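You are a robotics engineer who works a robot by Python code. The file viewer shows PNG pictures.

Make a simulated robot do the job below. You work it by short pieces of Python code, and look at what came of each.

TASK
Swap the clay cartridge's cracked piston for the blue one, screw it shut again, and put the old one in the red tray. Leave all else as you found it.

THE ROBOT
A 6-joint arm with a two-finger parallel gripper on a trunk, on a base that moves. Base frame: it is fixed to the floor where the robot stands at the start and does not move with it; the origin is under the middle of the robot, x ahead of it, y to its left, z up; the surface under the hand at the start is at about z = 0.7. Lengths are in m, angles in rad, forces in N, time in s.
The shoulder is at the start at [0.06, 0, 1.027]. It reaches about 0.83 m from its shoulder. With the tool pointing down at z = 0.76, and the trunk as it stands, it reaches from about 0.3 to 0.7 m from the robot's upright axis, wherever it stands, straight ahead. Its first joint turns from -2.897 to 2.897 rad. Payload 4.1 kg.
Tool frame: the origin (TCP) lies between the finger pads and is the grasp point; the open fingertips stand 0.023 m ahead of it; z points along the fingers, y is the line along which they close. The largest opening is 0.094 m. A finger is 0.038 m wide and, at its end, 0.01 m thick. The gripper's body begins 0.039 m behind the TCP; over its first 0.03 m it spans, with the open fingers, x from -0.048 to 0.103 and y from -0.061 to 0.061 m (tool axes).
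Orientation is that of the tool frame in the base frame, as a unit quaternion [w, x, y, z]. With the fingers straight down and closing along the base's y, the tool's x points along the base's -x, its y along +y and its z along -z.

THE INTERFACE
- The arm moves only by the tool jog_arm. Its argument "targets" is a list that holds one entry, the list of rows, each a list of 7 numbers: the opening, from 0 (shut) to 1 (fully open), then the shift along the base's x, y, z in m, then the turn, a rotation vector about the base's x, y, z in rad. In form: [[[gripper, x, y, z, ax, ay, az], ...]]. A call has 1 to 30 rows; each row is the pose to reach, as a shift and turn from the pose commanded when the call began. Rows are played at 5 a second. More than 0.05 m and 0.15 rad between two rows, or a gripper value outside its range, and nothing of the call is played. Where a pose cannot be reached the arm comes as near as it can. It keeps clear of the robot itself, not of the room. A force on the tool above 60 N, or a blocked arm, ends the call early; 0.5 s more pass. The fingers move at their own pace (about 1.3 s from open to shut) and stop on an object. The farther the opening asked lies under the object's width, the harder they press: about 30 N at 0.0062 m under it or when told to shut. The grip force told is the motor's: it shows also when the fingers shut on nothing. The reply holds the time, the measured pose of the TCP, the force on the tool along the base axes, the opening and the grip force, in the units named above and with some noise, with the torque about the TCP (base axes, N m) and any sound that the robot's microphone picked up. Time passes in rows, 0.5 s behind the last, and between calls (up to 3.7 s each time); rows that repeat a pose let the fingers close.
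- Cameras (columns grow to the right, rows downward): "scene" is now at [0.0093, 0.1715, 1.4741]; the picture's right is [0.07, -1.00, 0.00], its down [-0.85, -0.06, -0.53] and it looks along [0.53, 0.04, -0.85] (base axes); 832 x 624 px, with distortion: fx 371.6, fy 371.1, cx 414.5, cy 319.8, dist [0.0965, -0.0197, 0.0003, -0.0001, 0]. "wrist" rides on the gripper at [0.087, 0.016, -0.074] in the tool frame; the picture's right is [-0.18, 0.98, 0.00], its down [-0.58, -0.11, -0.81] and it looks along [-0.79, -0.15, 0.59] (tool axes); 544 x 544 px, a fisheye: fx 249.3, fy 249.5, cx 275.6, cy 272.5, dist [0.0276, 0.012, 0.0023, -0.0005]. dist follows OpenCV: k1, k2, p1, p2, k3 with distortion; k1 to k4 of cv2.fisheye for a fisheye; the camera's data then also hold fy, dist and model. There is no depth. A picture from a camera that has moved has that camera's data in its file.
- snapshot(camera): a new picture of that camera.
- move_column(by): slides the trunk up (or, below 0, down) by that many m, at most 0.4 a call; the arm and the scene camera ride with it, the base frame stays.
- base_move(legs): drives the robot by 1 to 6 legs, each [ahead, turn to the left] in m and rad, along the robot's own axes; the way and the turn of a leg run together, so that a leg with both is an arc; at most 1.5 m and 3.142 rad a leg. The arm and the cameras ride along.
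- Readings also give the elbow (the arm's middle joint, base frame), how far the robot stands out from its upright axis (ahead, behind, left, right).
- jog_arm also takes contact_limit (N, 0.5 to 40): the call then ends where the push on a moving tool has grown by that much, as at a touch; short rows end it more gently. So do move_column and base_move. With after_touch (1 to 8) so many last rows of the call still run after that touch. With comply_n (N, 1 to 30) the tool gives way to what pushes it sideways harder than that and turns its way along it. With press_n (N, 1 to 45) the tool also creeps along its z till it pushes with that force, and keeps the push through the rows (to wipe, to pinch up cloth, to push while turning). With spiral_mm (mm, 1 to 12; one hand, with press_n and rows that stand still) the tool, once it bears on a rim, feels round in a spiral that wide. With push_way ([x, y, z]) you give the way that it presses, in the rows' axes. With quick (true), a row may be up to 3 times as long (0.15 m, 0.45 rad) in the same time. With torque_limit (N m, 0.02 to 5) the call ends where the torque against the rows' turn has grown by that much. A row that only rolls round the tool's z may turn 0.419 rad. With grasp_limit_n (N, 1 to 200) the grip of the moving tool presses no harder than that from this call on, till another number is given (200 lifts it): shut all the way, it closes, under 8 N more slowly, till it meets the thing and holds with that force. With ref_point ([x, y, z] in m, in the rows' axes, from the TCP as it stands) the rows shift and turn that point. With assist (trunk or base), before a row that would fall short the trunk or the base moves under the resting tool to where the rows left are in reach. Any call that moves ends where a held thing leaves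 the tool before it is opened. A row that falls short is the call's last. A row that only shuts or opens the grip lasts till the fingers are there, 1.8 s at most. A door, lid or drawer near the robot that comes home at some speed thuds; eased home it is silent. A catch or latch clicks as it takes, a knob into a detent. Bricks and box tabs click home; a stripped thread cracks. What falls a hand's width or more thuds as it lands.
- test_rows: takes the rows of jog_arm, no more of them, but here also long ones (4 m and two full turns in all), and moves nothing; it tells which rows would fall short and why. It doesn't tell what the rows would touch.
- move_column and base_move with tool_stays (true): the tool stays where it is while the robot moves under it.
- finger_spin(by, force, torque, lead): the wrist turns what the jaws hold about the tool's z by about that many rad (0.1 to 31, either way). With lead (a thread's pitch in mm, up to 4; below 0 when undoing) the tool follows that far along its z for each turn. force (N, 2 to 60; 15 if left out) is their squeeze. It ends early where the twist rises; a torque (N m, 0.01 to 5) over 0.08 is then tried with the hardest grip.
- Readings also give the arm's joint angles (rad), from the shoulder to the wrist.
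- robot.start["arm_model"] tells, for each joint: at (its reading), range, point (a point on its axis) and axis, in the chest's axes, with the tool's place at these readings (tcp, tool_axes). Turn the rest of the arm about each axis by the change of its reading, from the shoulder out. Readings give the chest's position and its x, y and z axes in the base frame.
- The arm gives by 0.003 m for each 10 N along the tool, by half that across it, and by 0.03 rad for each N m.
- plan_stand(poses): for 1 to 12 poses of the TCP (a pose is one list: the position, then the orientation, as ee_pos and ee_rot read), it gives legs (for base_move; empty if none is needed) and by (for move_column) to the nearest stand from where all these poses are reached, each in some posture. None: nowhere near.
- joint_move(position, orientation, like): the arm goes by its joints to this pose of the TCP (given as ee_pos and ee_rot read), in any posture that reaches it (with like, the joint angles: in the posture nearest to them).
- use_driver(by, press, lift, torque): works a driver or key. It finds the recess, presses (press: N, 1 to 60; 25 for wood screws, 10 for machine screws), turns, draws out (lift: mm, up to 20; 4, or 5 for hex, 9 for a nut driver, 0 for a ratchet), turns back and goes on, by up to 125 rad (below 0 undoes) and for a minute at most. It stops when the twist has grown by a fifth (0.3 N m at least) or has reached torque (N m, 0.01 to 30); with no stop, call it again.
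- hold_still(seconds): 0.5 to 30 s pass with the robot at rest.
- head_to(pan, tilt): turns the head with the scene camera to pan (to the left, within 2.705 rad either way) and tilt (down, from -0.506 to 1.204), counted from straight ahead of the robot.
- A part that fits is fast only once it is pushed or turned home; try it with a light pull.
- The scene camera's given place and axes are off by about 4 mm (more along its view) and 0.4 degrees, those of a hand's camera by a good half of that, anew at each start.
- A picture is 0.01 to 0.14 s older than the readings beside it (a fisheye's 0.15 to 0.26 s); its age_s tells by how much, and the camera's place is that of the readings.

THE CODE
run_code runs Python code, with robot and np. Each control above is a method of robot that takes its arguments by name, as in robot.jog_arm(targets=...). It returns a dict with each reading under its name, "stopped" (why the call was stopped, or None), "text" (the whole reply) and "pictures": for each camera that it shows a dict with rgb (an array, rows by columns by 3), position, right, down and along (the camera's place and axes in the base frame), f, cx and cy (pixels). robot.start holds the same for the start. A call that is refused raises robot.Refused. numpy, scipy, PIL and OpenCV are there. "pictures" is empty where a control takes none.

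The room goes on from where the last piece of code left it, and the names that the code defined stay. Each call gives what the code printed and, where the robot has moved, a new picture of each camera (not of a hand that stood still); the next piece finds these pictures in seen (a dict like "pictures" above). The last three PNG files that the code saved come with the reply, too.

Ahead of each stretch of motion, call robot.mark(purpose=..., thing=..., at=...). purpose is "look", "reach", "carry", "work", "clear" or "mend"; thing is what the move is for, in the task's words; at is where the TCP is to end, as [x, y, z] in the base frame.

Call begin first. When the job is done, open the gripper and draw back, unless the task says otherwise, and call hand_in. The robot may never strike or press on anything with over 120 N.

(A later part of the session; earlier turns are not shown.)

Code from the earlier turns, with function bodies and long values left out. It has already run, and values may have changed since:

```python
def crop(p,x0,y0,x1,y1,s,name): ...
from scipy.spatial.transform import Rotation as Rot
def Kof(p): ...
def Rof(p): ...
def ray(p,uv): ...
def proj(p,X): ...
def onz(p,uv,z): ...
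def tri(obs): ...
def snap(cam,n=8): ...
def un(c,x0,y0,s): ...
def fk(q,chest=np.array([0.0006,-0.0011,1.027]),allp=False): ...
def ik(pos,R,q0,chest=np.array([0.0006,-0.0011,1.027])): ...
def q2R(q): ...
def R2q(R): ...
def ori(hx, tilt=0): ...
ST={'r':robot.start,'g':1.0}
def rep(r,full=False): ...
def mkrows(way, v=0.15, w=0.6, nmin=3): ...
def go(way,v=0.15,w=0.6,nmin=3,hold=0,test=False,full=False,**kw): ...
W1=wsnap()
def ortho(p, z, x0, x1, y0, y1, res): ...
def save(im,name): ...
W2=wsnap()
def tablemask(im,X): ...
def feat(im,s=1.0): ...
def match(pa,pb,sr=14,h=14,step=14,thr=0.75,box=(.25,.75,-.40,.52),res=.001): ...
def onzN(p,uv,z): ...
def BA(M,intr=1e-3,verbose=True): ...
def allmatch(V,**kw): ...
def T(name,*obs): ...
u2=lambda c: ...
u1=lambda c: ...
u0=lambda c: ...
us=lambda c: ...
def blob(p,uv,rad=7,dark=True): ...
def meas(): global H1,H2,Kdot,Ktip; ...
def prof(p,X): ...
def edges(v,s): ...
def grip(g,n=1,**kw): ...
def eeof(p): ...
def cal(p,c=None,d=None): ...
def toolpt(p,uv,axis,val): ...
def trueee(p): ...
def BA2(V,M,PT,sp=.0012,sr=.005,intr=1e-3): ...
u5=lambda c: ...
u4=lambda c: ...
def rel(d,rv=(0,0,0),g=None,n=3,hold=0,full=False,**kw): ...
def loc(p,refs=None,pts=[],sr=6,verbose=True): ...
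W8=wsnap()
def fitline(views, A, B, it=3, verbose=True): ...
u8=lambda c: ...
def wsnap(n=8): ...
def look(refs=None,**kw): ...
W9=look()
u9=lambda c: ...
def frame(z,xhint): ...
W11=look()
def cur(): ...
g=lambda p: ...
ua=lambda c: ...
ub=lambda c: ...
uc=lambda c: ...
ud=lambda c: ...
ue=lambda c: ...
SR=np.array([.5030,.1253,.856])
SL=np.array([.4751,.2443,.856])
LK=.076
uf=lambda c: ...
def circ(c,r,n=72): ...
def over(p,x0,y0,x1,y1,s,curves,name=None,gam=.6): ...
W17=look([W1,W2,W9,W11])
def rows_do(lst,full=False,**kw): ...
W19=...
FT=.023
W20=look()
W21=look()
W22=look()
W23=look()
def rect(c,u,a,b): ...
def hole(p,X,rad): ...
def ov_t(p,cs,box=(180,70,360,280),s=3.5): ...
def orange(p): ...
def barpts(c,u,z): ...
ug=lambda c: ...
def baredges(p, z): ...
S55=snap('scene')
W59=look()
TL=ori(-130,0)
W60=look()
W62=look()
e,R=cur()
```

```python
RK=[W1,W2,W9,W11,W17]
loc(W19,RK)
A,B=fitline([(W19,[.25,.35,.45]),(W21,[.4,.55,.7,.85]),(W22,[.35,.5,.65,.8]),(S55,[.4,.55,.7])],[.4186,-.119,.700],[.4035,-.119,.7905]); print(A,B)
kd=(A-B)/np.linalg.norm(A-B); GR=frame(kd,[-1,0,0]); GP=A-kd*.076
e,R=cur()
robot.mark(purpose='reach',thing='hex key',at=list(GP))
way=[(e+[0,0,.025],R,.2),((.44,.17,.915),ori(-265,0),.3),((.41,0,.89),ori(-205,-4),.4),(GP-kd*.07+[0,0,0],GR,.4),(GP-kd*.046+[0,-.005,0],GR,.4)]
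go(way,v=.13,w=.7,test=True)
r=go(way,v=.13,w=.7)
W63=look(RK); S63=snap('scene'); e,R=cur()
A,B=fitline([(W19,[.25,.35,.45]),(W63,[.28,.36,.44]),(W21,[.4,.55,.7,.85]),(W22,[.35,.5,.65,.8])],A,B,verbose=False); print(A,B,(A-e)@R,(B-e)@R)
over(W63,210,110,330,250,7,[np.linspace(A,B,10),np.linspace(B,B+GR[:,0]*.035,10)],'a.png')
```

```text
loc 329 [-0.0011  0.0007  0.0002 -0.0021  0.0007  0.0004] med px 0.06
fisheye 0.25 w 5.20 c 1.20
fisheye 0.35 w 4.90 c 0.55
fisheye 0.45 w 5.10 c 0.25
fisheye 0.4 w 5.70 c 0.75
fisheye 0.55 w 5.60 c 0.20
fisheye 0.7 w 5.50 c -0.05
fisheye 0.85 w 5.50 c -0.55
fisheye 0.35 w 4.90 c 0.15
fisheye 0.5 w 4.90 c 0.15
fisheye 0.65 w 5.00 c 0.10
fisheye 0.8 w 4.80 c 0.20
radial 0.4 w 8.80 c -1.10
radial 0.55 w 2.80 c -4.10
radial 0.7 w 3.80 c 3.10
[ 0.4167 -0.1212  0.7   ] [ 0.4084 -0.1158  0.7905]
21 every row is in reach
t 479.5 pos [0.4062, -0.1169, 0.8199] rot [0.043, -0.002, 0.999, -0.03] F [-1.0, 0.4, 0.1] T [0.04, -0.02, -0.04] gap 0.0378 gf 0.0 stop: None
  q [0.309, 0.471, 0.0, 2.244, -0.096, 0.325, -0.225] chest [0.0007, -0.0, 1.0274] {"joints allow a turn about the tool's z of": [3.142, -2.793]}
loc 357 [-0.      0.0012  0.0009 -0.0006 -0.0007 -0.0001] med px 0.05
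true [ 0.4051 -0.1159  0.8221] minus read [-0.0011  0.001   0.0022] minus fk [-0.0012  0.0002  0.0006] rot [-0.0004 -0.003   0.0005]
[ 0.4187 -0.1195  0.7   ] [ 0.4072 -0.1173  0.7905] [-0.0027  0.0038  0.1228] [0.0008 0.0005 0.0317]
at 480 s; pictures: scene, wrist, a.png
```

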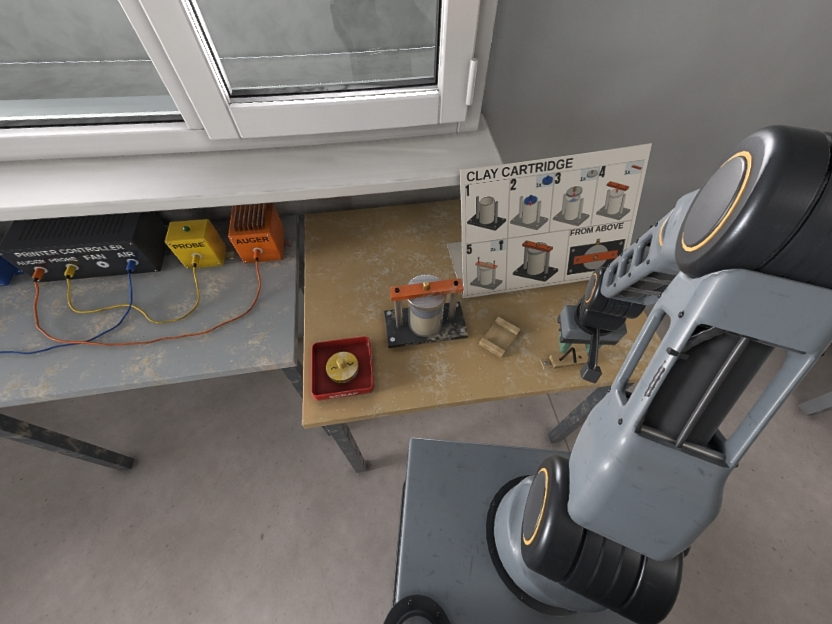

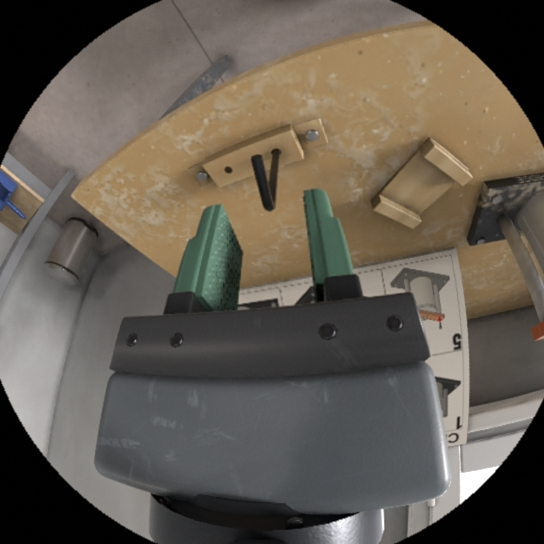

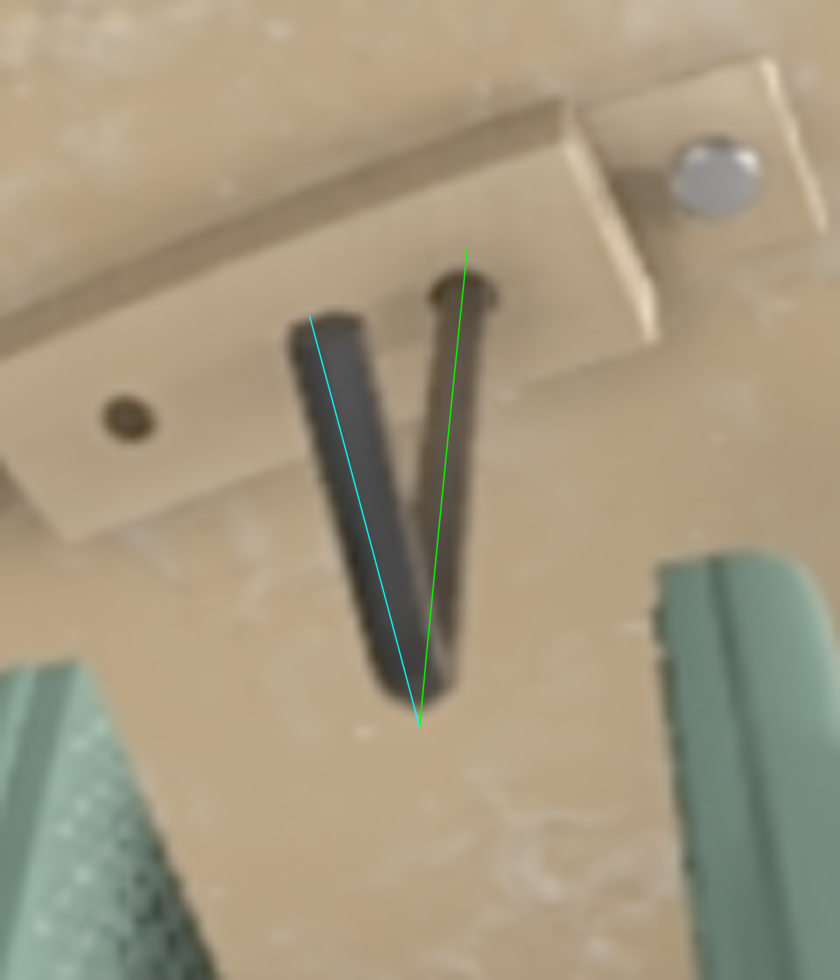

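```python
A9,B9=np.array([.4183,-.1203,.7]),np.array([.404,-.1158,.7905])
A9,B9=fitline([(W8,[.2,.26,.32]),(W9,[.28,.36,.44])],A9,B9,verbose=False); print(A9,B9)
for p,fs in ((W20,[.35,.5,.65,.8]),(W21,[.35,.5,.65,.8]),(W22,[.3,.45,.6,.75,.85]),(W23,[.3,.45,.6,.75,.85])):
    a,b=fitline([(W19,[.25,.35,.45,.55]),(W63,[.28,.36,.44]),(p,fs)],A,B,verbose=False); print(a,b,np.degrees(np.arctan2(a[0]-b[0],.0905)))
print('short end W9',onz(cal(W9),u9((366,370)),.785),'W63',onz(cal(W63),un((326,330),210,110,7),.7855),'W19',onz(cal(W19),un((213,503),200,100,5),.7855))
T('short end',(W63,un((326,330),210,110,7)),(W19,un((213,503),200,100,5)),(W21,(16.5,209)),(W20,(24.5,201.5)))
print('in grip',toolpt(W11,un((217,615),200,100,5),2,-.0159))
save(np.hstack([over(W21,5,155,105,245,6,[np.linspace(A,B,10)]),over(W22,444,105,544,195,6,[np.linspace(A,B,10)])]),'a.png')
```

```text
[ 0.419  -0.1202  0.7   ] [ 0.4042 -0.1144  0.7905]
[ 0.419  -0.1194  0.7   ] [ 0.4072 -0.1176  0.7905] 7.436006989886416
[ 0.419  -0.1194  0.7   ] [ 0.4071 -0.1176  0.7905] 7.515072403243089
[ 0.4187 -0.1194  0.7   ] [ 0.4069 -0.1174  0.7905] 7.396023828863203
[ 0.4187 -0.1193  0.7   ] [ 0.4069 -0.1175  0.7905] 7.401542448845102
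short end W9 [ 0.3705 -0.1022  0.785 ] W63 [ 0.3747 -0.1171  0.7855] W19 [ 0.3748 -0.1173  0.7855]
short end [ 0.3748 -0.1174  0.7869] [[-0.7, 1.9], [-0.8, 2.8], [0.2, -0.6], [-0.3, -1.1]]
in grip [ 0.0381  0.0011 -0.0159]
at 480 s; pictures: a.png
```

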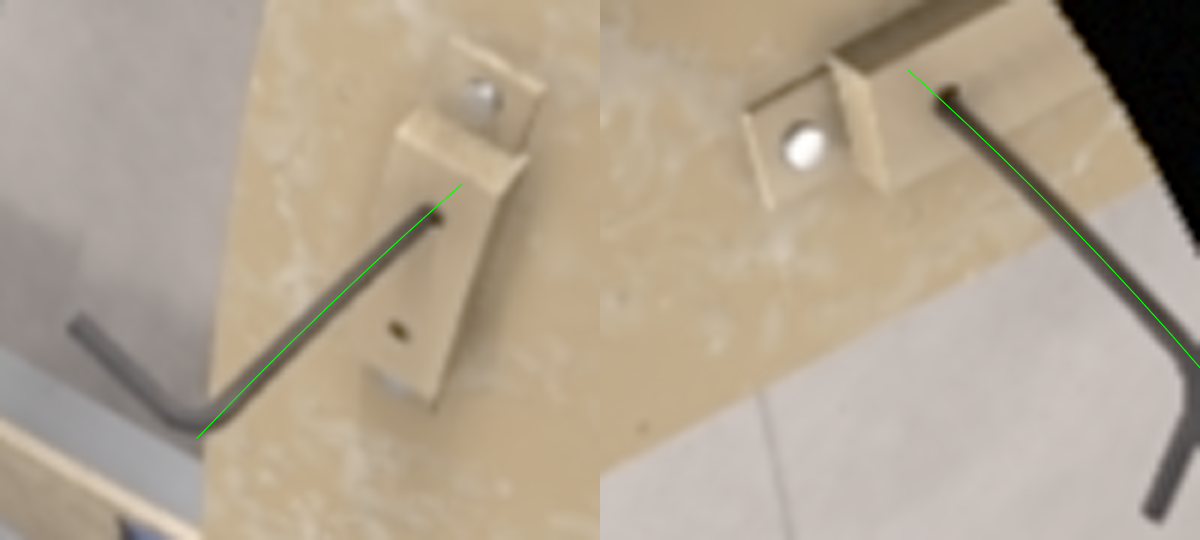

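```python
A,B=np.array([.4188,-.1194,.7]),np.array([.4070,-.1175,.7905])
kd=(A-B)/np.linalg.norm(A-B); GR=frame(kd,[-1,0.01,0]); GP=A-kd*.076
r=go([(GP-kd*.02,GR,.3),(GP,GR,.24)],v=.05)
W64=look(RK); e,R=cur(); print((A-e)@R,(B-e)@R)
if np.abs(((A-e)@R)[:2]).max()<.0015:
    grip(0)
    W65=look(RK); e,R=cur(); print((A-e)@R,(B-e)@R)
    save(np.hstack([over(p,215,150,325,310,5,[]) for p in (W11,W65)]),'a.png')
```

```text
t 481.5 pos [0.4092, -0.1169, 0.7735] rot [0.064, 0.003, 0.998, -0.014] F [-0.4, 0.4, -0.2] T [-0.01, -0.01, 0.01] gap 0.0219 gf 0.1 stop: None
  q [0.333, 0.616, 0.0, 2.222, 0.098, 0.171, -0.424] chest [0.0007, -0.0, 1.0274] {"joints allow a turn about the tool's z of": [3.491, -2.618]}
loc 320 [-0.0003 -0.0001  0.0005 -0.0019 -0.0019  0.0004] med px 0.05
true [ 0.4093 -0.1179  0.7752] minus read [ 0.0001 -0.001   0.0017] minus fk [-0.0009 -0.0001 -0.0001] rot [ 0.0008 -0.0031  0.0005]
[0.0004 0.0006 0.0759] [ 0.0003  0.     -0.0154]
t 482.5 pos [0.4093, -0.1168, 0.7735] rot [0.064, 0.003, 0.998, -0.014] F [1.2, -0.9, 0.4] T [-0.01, 0.0, -0.04] gap 0.0045 gf 30.4 stop: None
  q [0.333, 0.618, 0.0, 2.222, 0.099, 0.171, -0.426] chest [0.0007, -0.0, 1.0274] {'mean force': [-0.15, 0.29, -0.12], "joints allow a turn about the tool's z of": [3.491, -2.618]}
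loc 422 [-0.0003 -0.0001  0.0007 -0.0018 -0.002   0.0004] med px 0.05
true [ 0.4093 -0.1178  0.7754] minus read [ 0.     -0.001   0.0019] minus fk [-0.0004 -0.0001  0.0008] rot [ 0.0012 -0.0033  0.0004]
[0.0005 0.0004 0.076 ] [ 0.0003 -0.0001 -0.0153]
at 483 s; pictures: scene, wrist, a.png
```

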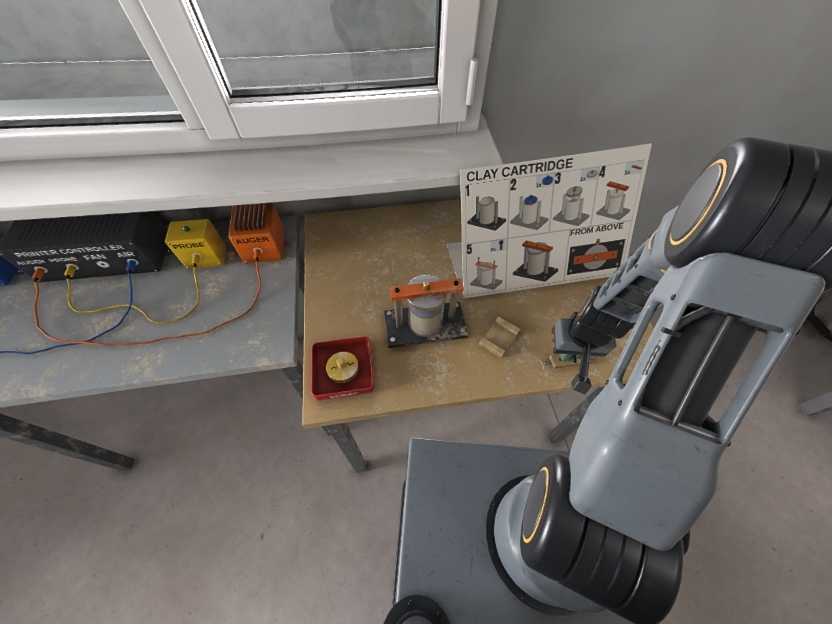

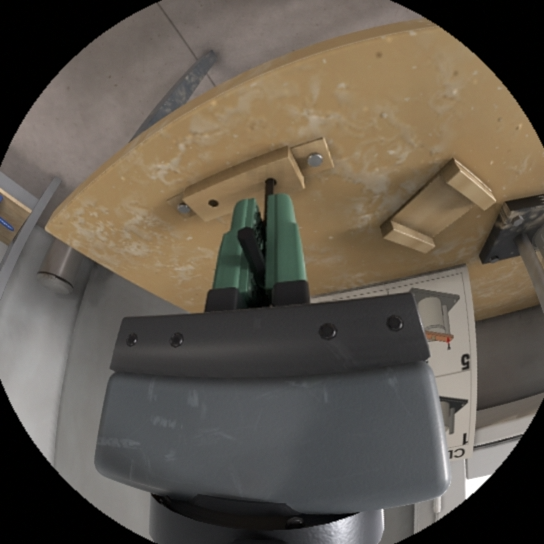

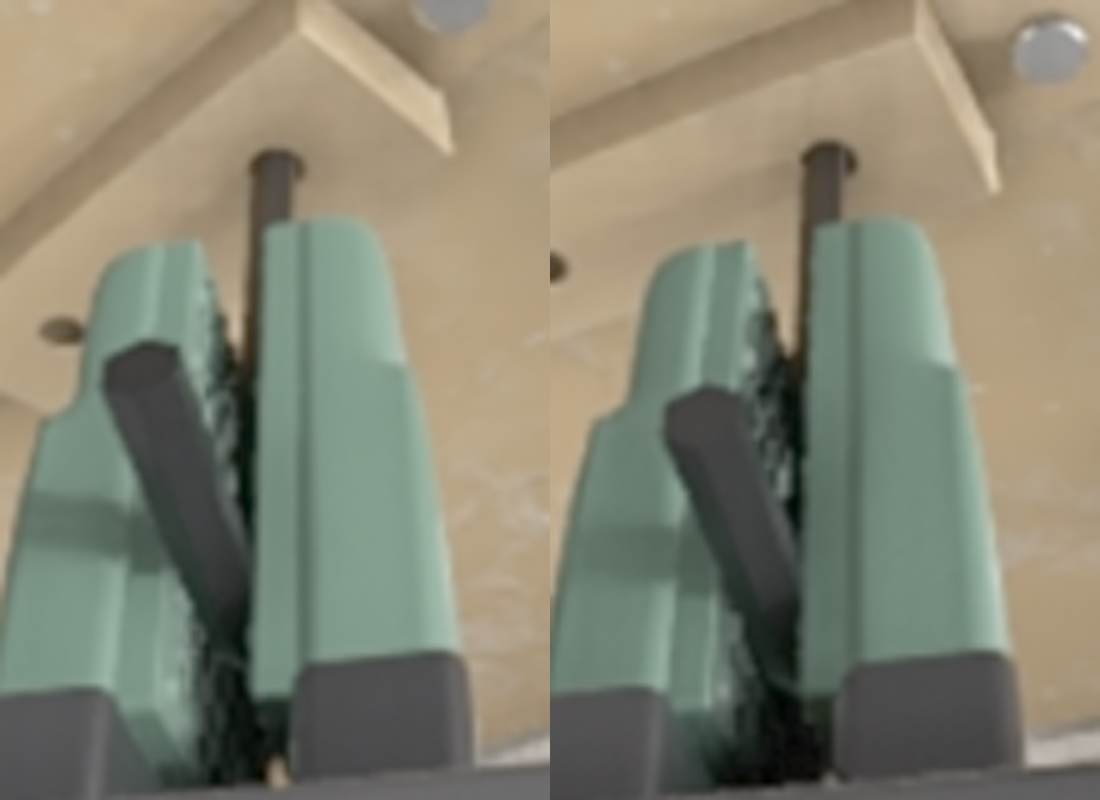

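```python
e,R=cur(); TT=ori(-70,0)
robot.mark(purpose='carry',thing='hex key',at=list(SL+[0,0,LK+.005]))
o=np.array([0,.005,0])
way=[(e-R[:,2]*.022,R,0),(e-R[:,2]*.045,R,0),((.42,-.02,.93),ori(-150,-2),0),(SL+[-.01,-.05,.108],ori(-80,0),0),(SL+o+[0,0,LK+.02],TT,0),(SL+o+[0,0,LK+.008],TT,0)]
go(way,v=.13,test=True)
r=go(way,v=.13)
W66=look(); e,R=cur(); print('tip-head',e+R@[0,0,LK]-SL,R[:,2])
over(W66,250,143,292,185,18,[circ(SL,.0045),circ(SL-[0,0,.006],.0045),circ(e+R@[0,0,LK],.0027)],'a.png')
```

```text
23 every row is in reach
t 487.5 pos [0.4748, 0.2497, 0.9399] rot [0.003, 0.819, -0.574, 0.0] F [-0.9, 0.3, 0.3] T [0.02, 0.01, -0.01] gap 0.0045 gf 30.6 stop: None
  q [-0.543, 0.524, 0.0, 1.656, -0.005, 0.969, -1.374] chest [0.0006, 0.0001, 1.0274] {"joints allow a turn about the tool's z of": [4.363, -1.571]}
loc 831 [-0.0006 -0.0039 -0.001  -0.0006  0.0012  0.0007] med px 0.08
true [0.4754 0.2433 0.9391] minus read [ 0.0006 -0.0064 -0.0008] minus fk [ 0.0006 -0.0059 -0.0005] rot [-0.0018  0.0007 -0.0009]
tip-head [-0.     -0.0015  0.0071] [-0.0042 -0.0067 -1.    ]
at 488 s; pictures: scene, wrist, a.png
```

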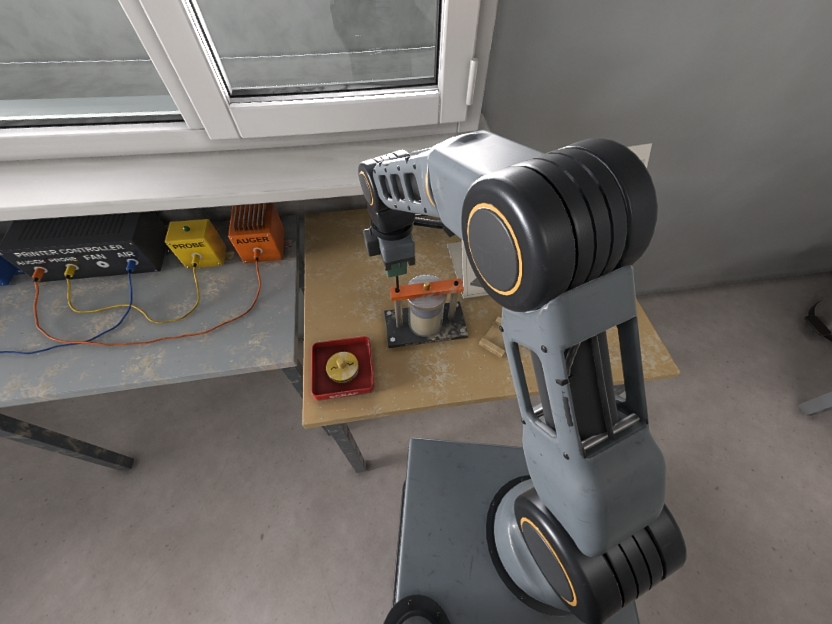

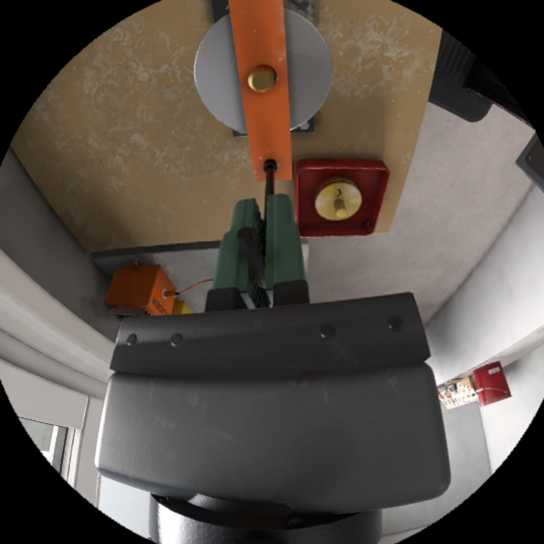

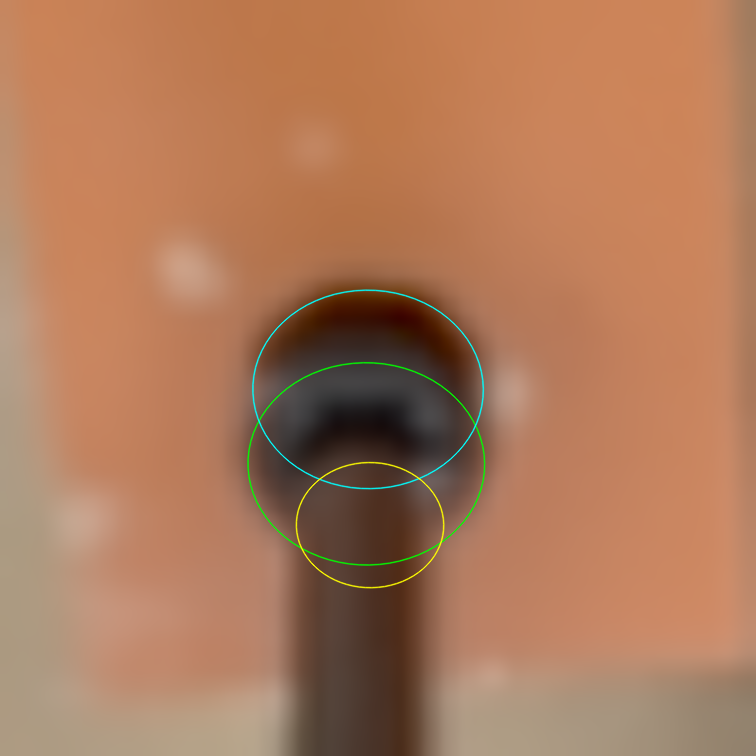

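```python
robot.mark(purpose='work',thing='left screw of the cartridge',at=list(SL+[0,0,LK-.002]))
r=rel([-.0004,.002,-.002],n=2)
r=rep(robot.use_driver(by=12,press=10,lift=5,torque=0.6),True)
W67=look(); e,R=cur(); print('tip-head',e+R@[0,0,LK]-SL,R[:,2])
over(W67,250,143,292,185,18,[circ(SL,.0045),circ(SL-[0,0,.006],.0045),circ(e+R@[0,0,LK],.0027)],'a.png')
```

```text
t 488.3 pos [0.4759, 0.2525, 0.936] rot [0.003, 0.819, -0.574, 0.0] F [0.4, -0.8, -0.9] T [-0.02, -0.02, 0.01] gap 0.0045 gf 30.0 stop: None
  q [-0.548, 0.531, 0.0, 1.651, -0.005, 0.967, -1.368] chest [0.0007, 0.0002, 1.0274] {"joints allow a turn about the tool's z of": [4.363, -1.571]}
time_s: 521.9
ee_pos: [0.4743, 0.249, 0.9277]
ee_rot: [0.008, -0.562, 0.827, 0.006]
ft_force: [0.3, 0.3, 0.8]
torque: [0.02, -0.04, -0.02]
finger_gap: 0.0045
gripper_force: 29.9
joint angles: [-0.536, 0.532, 0.0, 1.677, 0.014, 0.92, -0.667]
elbow: [0.2253, 0.0968, 1.277]
trunk travel left (down, up): [-0.457, 0.133]
robot x, y, heading: [0.0013, 0.0027, -0.006]
stands out: [0.529, 0.255, 0.299, 0.268]
chest position: [0.0005, 0.0001, 1.0272]
chest axes: [[1.0, -0.001, 0.0001], [0.001, 1.0, -0.0001], [-0.0001, 0.0001, 1.0]]
head pan, tilt: [0.072, 1.012]
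turned: 4.049
stopped: the grip bears no more twist
loc 484 [-0.0002 -0.0041 -0.0016 -0.001   0.0048 -0.0023] med px 0.06
true [0.4758 0.2435 0.9282] minus read [ 0.0015 -0.0055  0.0005] minus fk [ 0.0001 -0.0054 -0.0012] rot [-0.0038  0.0061 -0.0021]
tip-head [ 0.0007  0.0004 -0.0038] [ 0.0005  0.0151 -0.9999]
at 522 s; pictures: scene, wrist, a.png
```

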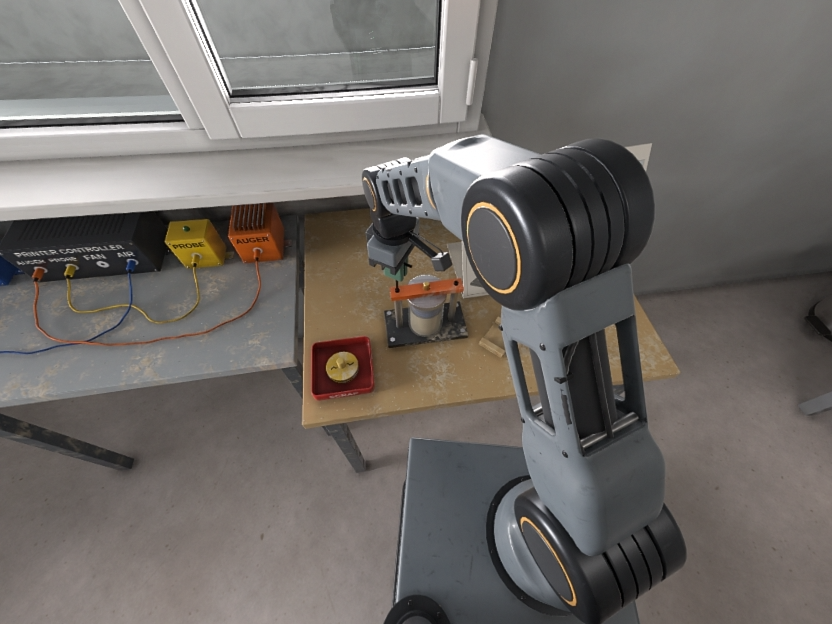

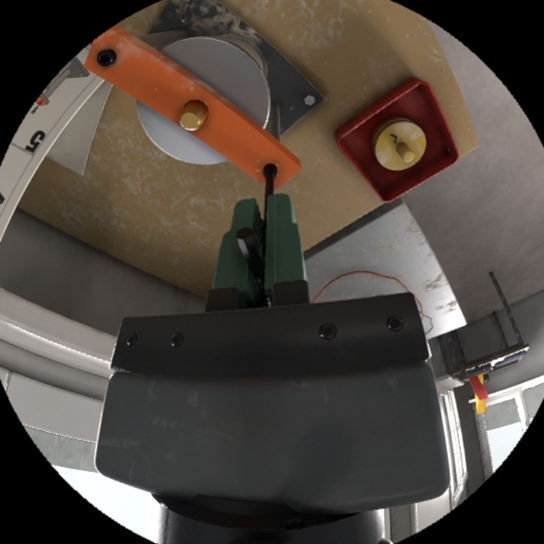

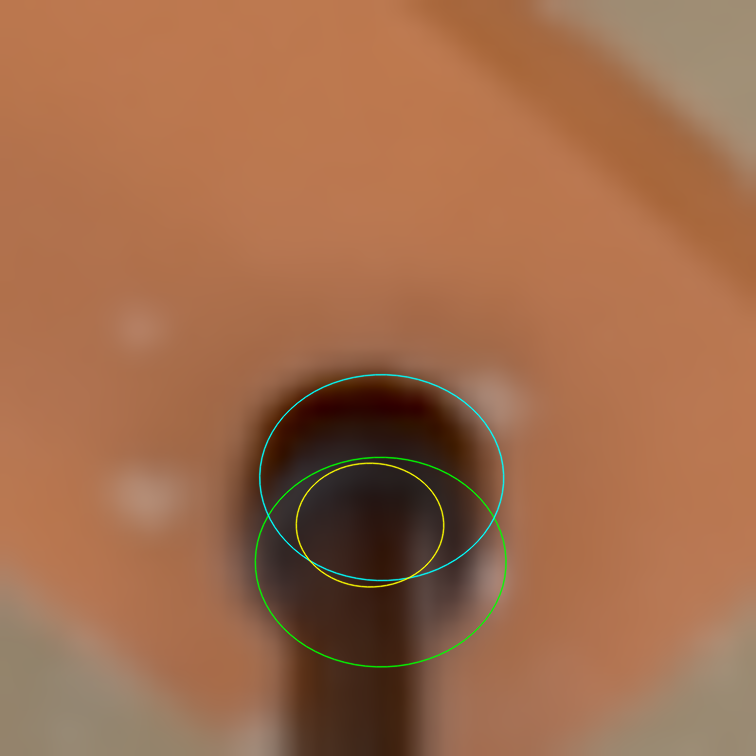

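```python
e,R=cur()
r=rel([0,0,0],R[:,2]*.2,n=5,hold=1,torque_limit=0.6,full=True)
W68=wsnap(4)
print(Rot.from_matrix(q2R(r['ee_rot'])@q2R(W67['rd']['ee_rot']).T).as_rotvec())
save(np.hstack([over(p,215,150,325,310,5,[]) for p in (W67,W68)]),'a.png')
```

```text
time_s: 523.4
ee_pos: [0.4742, 0.2492, 0.9278]
ee_rot: [0.007, -0.479, 0.878, 0.003]
ft_force: [0.2, 1.2, -0.4]
torque: [-0.08, 0.02, 0.21]
finger_gap: 0.0045
gripper_force: 30.0
joint angles: [-0.538, 0.531, 0.0, 1.679, 0.01, 0.916, -0.469]
elbow: [0.2193, 0.0968, 1.2777]
joints allow a turn about the tool's z of: [3.491, -2.443]
trunk travel left (down, up): [-0.457, 0.133]
robot x, y, heading: [0.0013, 0.0027, -0.005]
stands out: [0.529, 0.255, 0.3, 0.268]
chest position: [0.0007, 0.0002, 1.0274]
chest axes: [[1.0, -0.0006, 0.0], [0.0006, 1.0, -0.0002], [0.0, 0.0002, 1.0]]
head pan, tilt: [0.072, 1.012]
[-0.0054  0.0001 -0.1949]
at 523 s; pictures: scene, wrist, a.png
```

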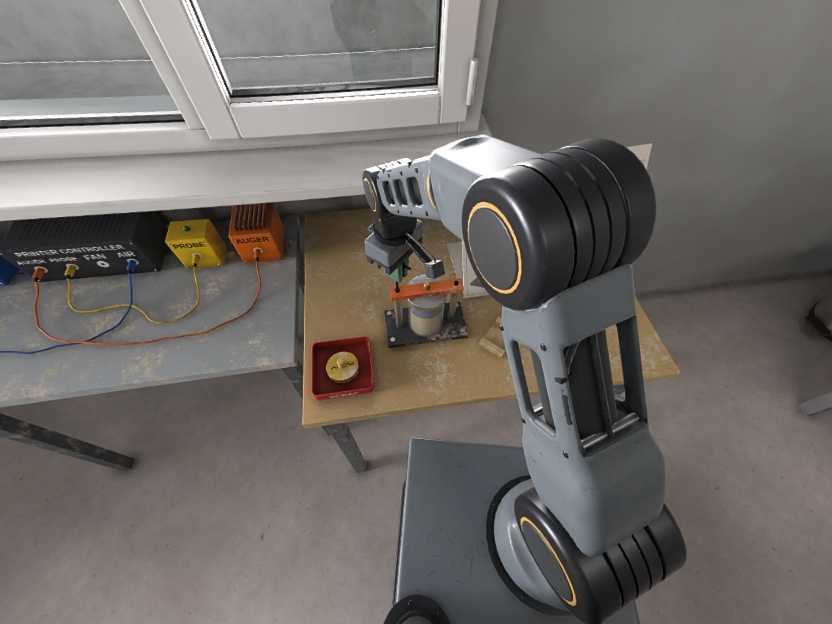

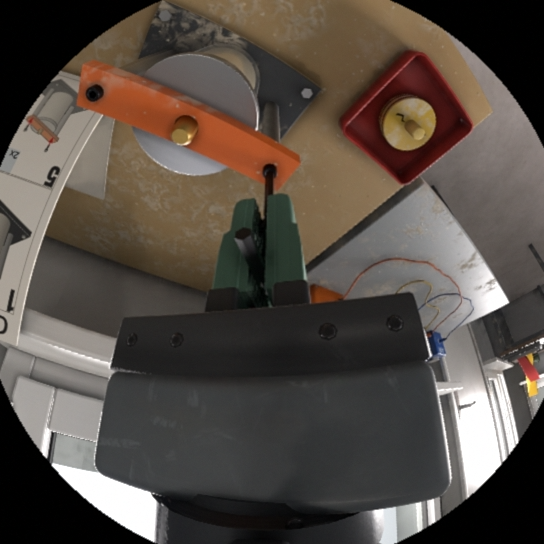

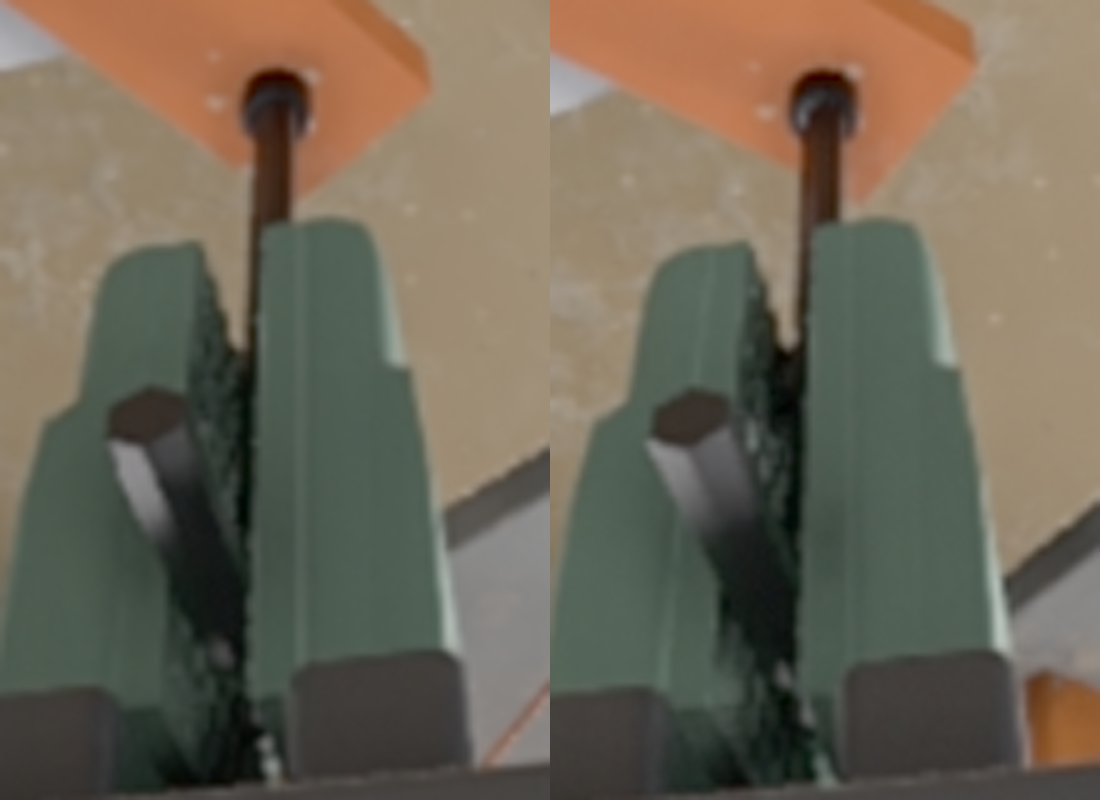

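```python
r=rel([0,0,0],R[:,2]*.12,n=4,hold=1,torque_limit=0.45,full=True)
W69=wsnap(4)
print(Rot.from_matrix(q2R(r['ee_rot'])@q2R(W67['rd']['ee_rot']).T).as_rotvec())
save(np.hstack([over(p,215,150,325,310,5,[]) for p in (W68,W69)]),'a.png')
```

```text
time_s: 524.5
ee_pos: [0.4769, 0.248, 0.9287]
ee_rot: [0.001, -0.424, 0.906, 0.007]
ft_force: [-0.4, 0.9, 0.1]
torque: [-0.01, 0.12, 0.2]
finger_gap: 0.0045
gripper_force: 29.9
joint angles: [-0.536, 0.538, 0.0, 1.669, 0.017, 0.93, -0.353]
elbow: [0.2245, 0.0953, 1.2744]
joints allow a turn about the tool's z of: [3.316, -2.618]
trunk travel left (down, up): [-0.457, 0.133]
robot x, y, heading: [0.0013, 0.0027, -0.006]
stands out: [0.531, 0.255, 0.3, 0.268]
chest position: [0.0008, 0.0002, 1.0274]
chest axes: [[1.0, -0.001, -0.0001], [0.001, 1.0, -0.0002], [0.0001, 0.0002, 1.0]]
head pan, tilt: [0.072, 1.012]
[-0.005   0.0157 -0.3182]
at 525 s; pictures: scene, wrist, a.png
```

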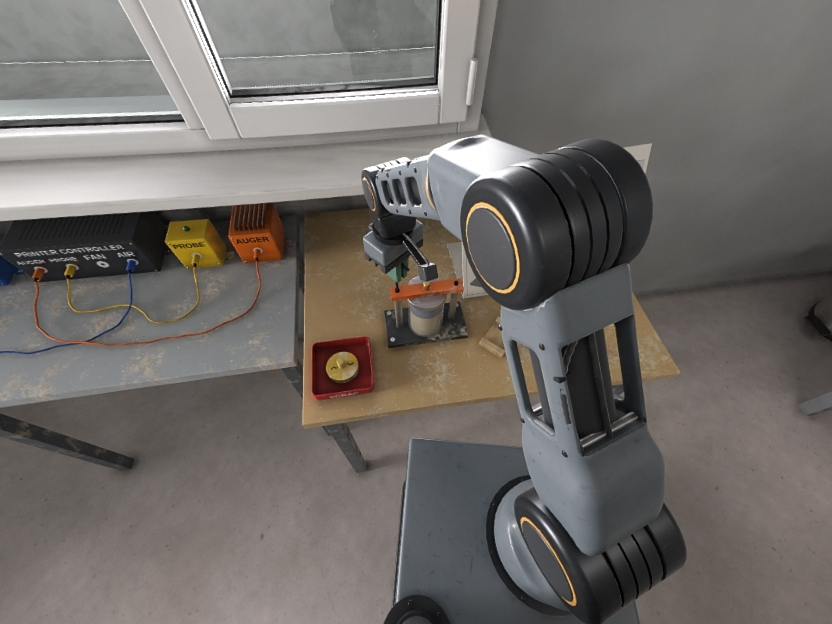

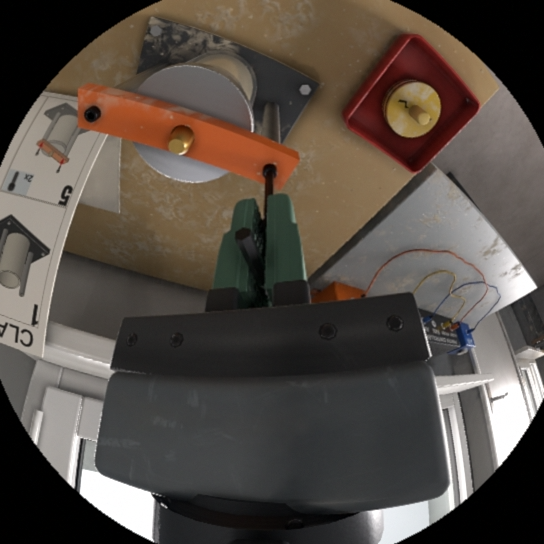

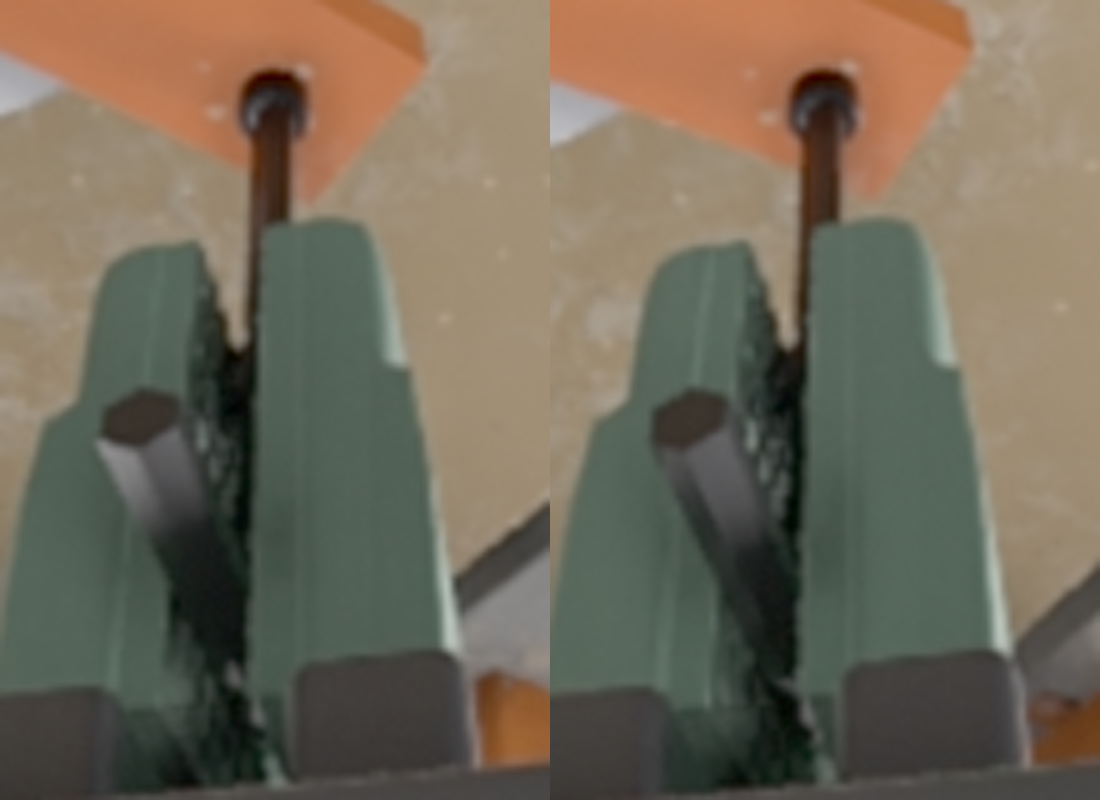

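```python
R=q2R(ST['r']['ee_rot'])
r=rel([0,0,0],R[:,2]*.35,n=8,torque_limit=0.15,full=True)
W70=wsnap(4)
print(Rot.from_matrix(q2R(r['ee_rot'])@q2R(W67['rd']['ee_rot']).T).as_rotvec())
save(np.hstack([over(p,215,150,325,310,5,[]) for p in (W69,W70)]),'a.png')
```

```text
time_s: 527.6
ee_pos: [0.4766, 0.2479, 0.9287]
ee_rot: [0.005, -0.263, 0.965, 0.005]
ft_force: [2.0, -0.8, -0.1]
torque: [-0.05, 0.14, 0.33]
finger_gap: 0.0049
gripper_force: 29.9
joint angles: [-0.538, 0.532, 0.0, 1.677, 0.009, 0.918, 0.002]
elbow: [0.2239, 0.0963, 1.2783]
joints allow a turn about the tool's z of: [2.967, -2.967]
trunk travel left (down, up): [-0.457, 0.133]
robot x, y, heading: [0.0013, 0.0027, -0.006]
stands out: [0.529, 0.255, 0.304, 0.268]
chest position: [0.0008, 0.0001, 1.0274]
chest axes: [[1.0, -0.001, -0.0002], [0.001, 1.0, -0.0001], [0.0002, 0.0001, 1.0]]
head pan, tilt: [0.072, 1.012]
[-0.0019  0.0098 -0.6615]
at 528 s; pictures: scene, wrist, a.png
```

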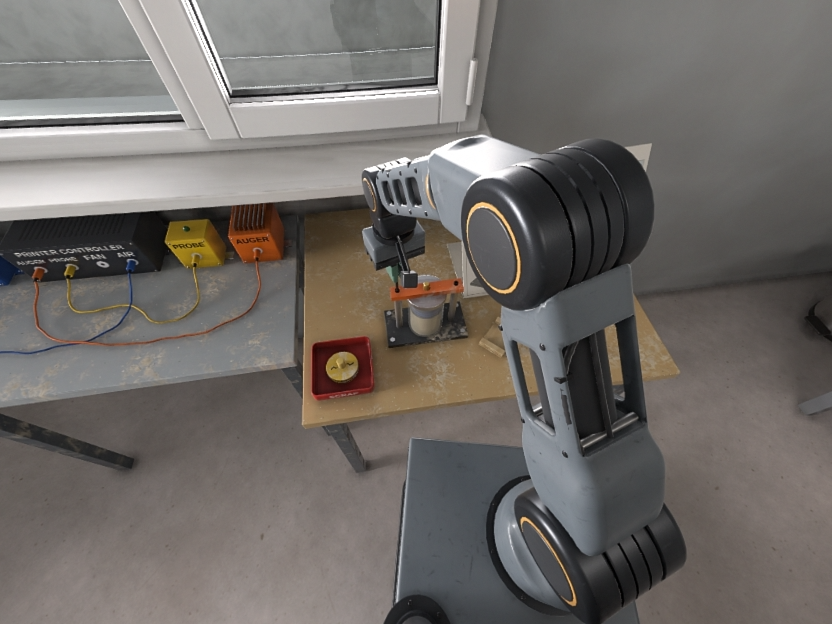

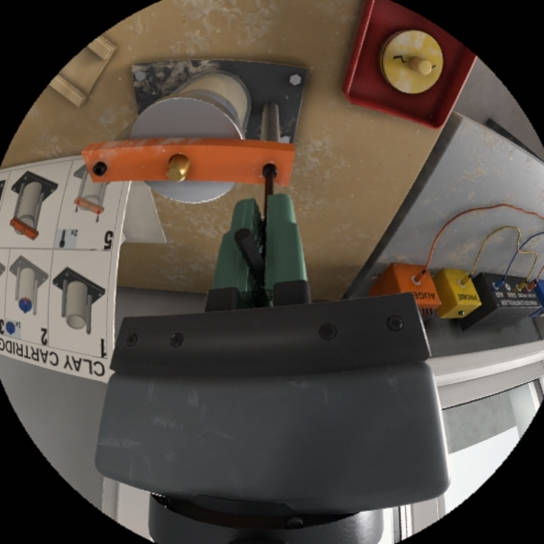

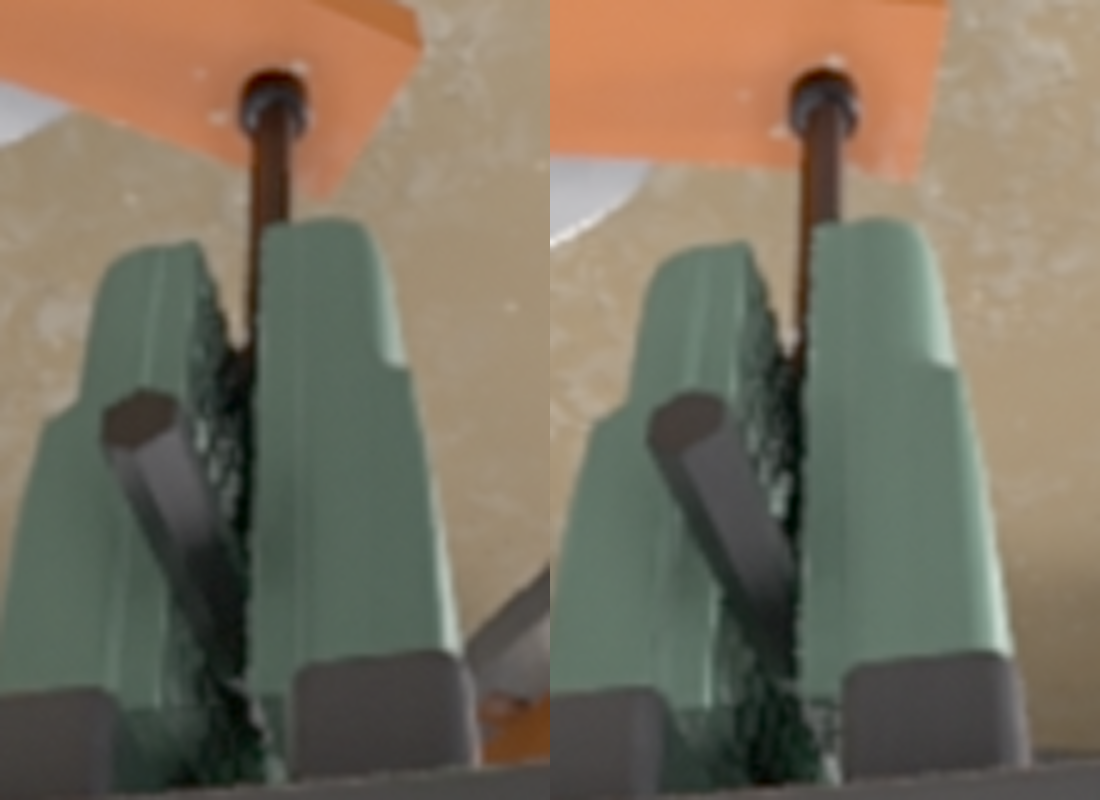

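```python
R=q2R(ST['r']['ee_rot'])
r=rel([0,0,0],R[:,2]*.3,n=6,torque_limit=0.13,full=True)
W71=wsnap(4)
print(Rot.from_matrix(q2R(r['ee_rot'])@q2R(W67['rd']['ee_rot']).T).as_rotvec())
save(np.hstack([over(p,215,150,325,310,5,[]) for p in (W70,W71)]),'a.png')
```

```text
time_s: 529.2
ee_pos: [0.477, 0.2476, 0.9287]
ee_rot: [0.005, -0.113, 0.994, 0.007]
ft_force: [1.1, -1.1, 0.2]
torque: [-0.03, 0.09, 0.37]
finger_gap: 0.0049
gripper_force: 30.0
joint angles: [-0.536, 0.534, 0.0, 1.676, 0.01, 0.918, 0.302]
elbow: [0.2251, 0.0975, 1.2744]
joints allow a turn about the tool's z of: [2.618, -3.316]
trunk travel left (down, up): [-0.457, 0.133]
robot x, y, heading: [0.0013, 0.0027, -0.006]
stands out: [0.53, 0.255, 0.301, 0.268]
chest position: [0.0008, 0.0001, 1.0274]
chest axes: [[1.0, -0.001, -0.0001], [0.001, 1.0, -0.0001], [0.0001, 0.0001, 1.0]]
head pan, tilt: [0.072, 1.012]
[ 0.0036  0.0147 -0.9672]
at 529 s; pictures: scene, wrist, a.png
```

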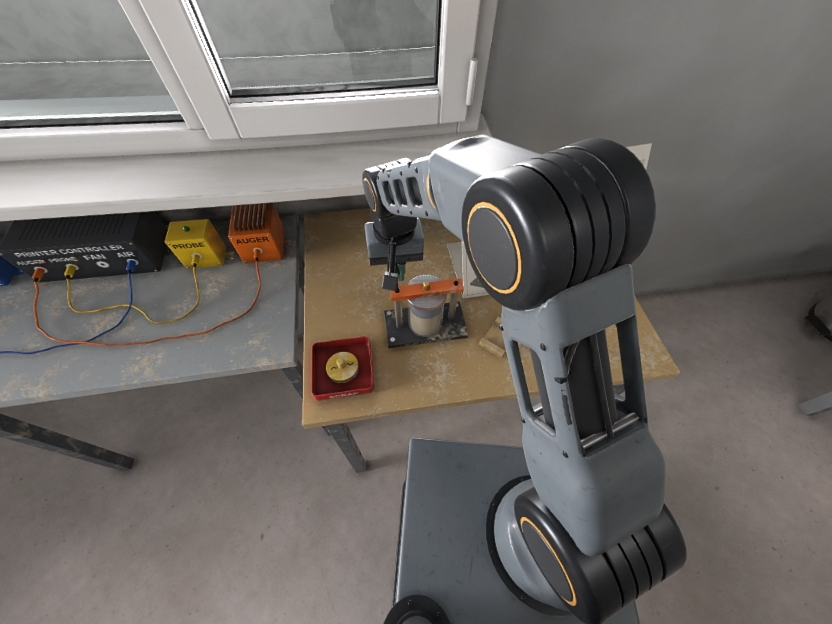

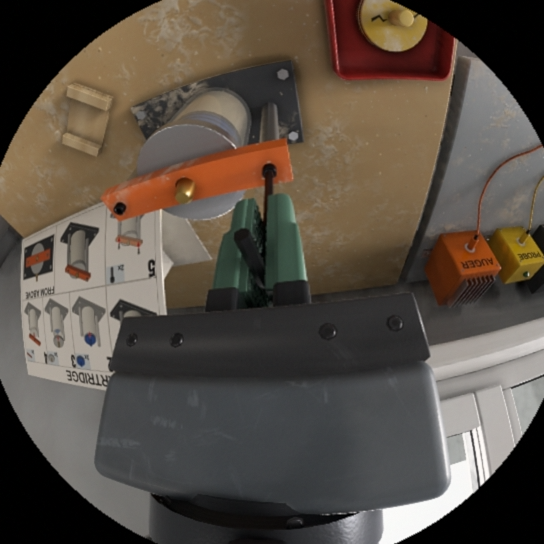

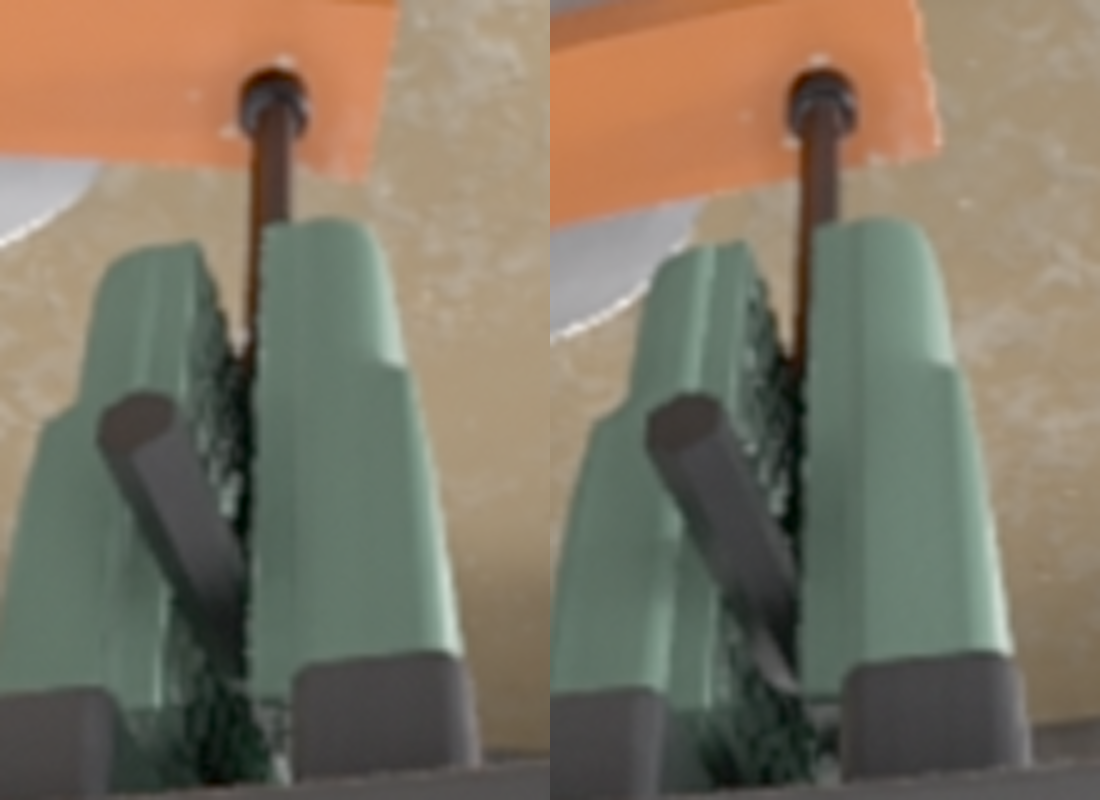

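```python
e,R=loc(W71); ST['true']=(e,R); ST['truefor']=ST['r']
Rb=Rot.from_rotvec(-R[:,2]*.1).as_matrix()@R; TT=ori(-110,0)
robot.mark(purpose='carry',thing='hex key',at=list(SR+[0,0,LK+.005]))
r=go([(e,Rb,0),(e+[0,0,.012],Rb,0)],v=.03,w=.3,contact_limit=8)
if not r['stopped']:
    ST['true']=(e+[0,0,.012],Rb); ST['truefor']=ST['r']
    r=go([((SR+SL)/2+[0,0,LK+.026],ori(-135,0),0),(SR+[0,-.0005,LK+.017],ori(-113,0),0),(SR+[0,-.0005,LK+.007],TT,0)],v=.08)
W72=look(); e,R=cur(); print('tip-head',e+R@[0,0,LK]-SR,R[:,2])
over(W72,250,143,292,185,18,[circ(SR,.0045),circ(SR-[0,0,.006],.0045),circ(e+R@[0,0,LK],.0027)],'a.png')
```

```text
loc 905 [-0.0003 -0.0037 -0.0018  0.0032 -0.0024  0.0054] med px 0.07
t 530.9 pos [0.4758, 0.2497, 0.9401] rot [0.004, -0.159, 0.987, 0.005] F [-0.1, 0.0, -0.2] T [0.05, 0.01, 0.02] gap 0.0044 gf 30.1 stop: None
  q [-0.538, 0.517, 0.0, 1.662, 0.009, 0.953, 0.209] chest [0.0007, 0.0001, 1.0274] {"joints allow a turn about the tool's z of": [2.793, -3.142]}
t 533.5 pos [0.5026, 0.1307, 0.9383] rot [-0.001, -0.57, 0.821, -0.003] F [0.3, 0.4, 0.2] T [0.01, 0.0, -0.06] gap 0.0044 gf 29.7 stop: None
  q [-0.288, 0.461, 0.0, 1.759, -0.009, 0.922, -0.922] chest [0.0009, 0.0001, 1.0274] {"joints allow a turn about the tool's z of": [3.84, -2.094]}
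loc 258 [-0.002  -0.0021  0.0008  0.0001 -0.0017 -0.0032] med px 0.09
true [0.5025 0.1258 0.9396] minus read [-0.0001 -0.0049  0.0013] minus fk [-0.0014 -0.0041  0.0004] rot [ 0.0001 -0.0034 -0.0047]
tip-head [-0.0002  0.0001  0.0076] [ 0.0051 -0.006  -1.    ]
at 534 s; pictures: scene, wrist, a.png
```

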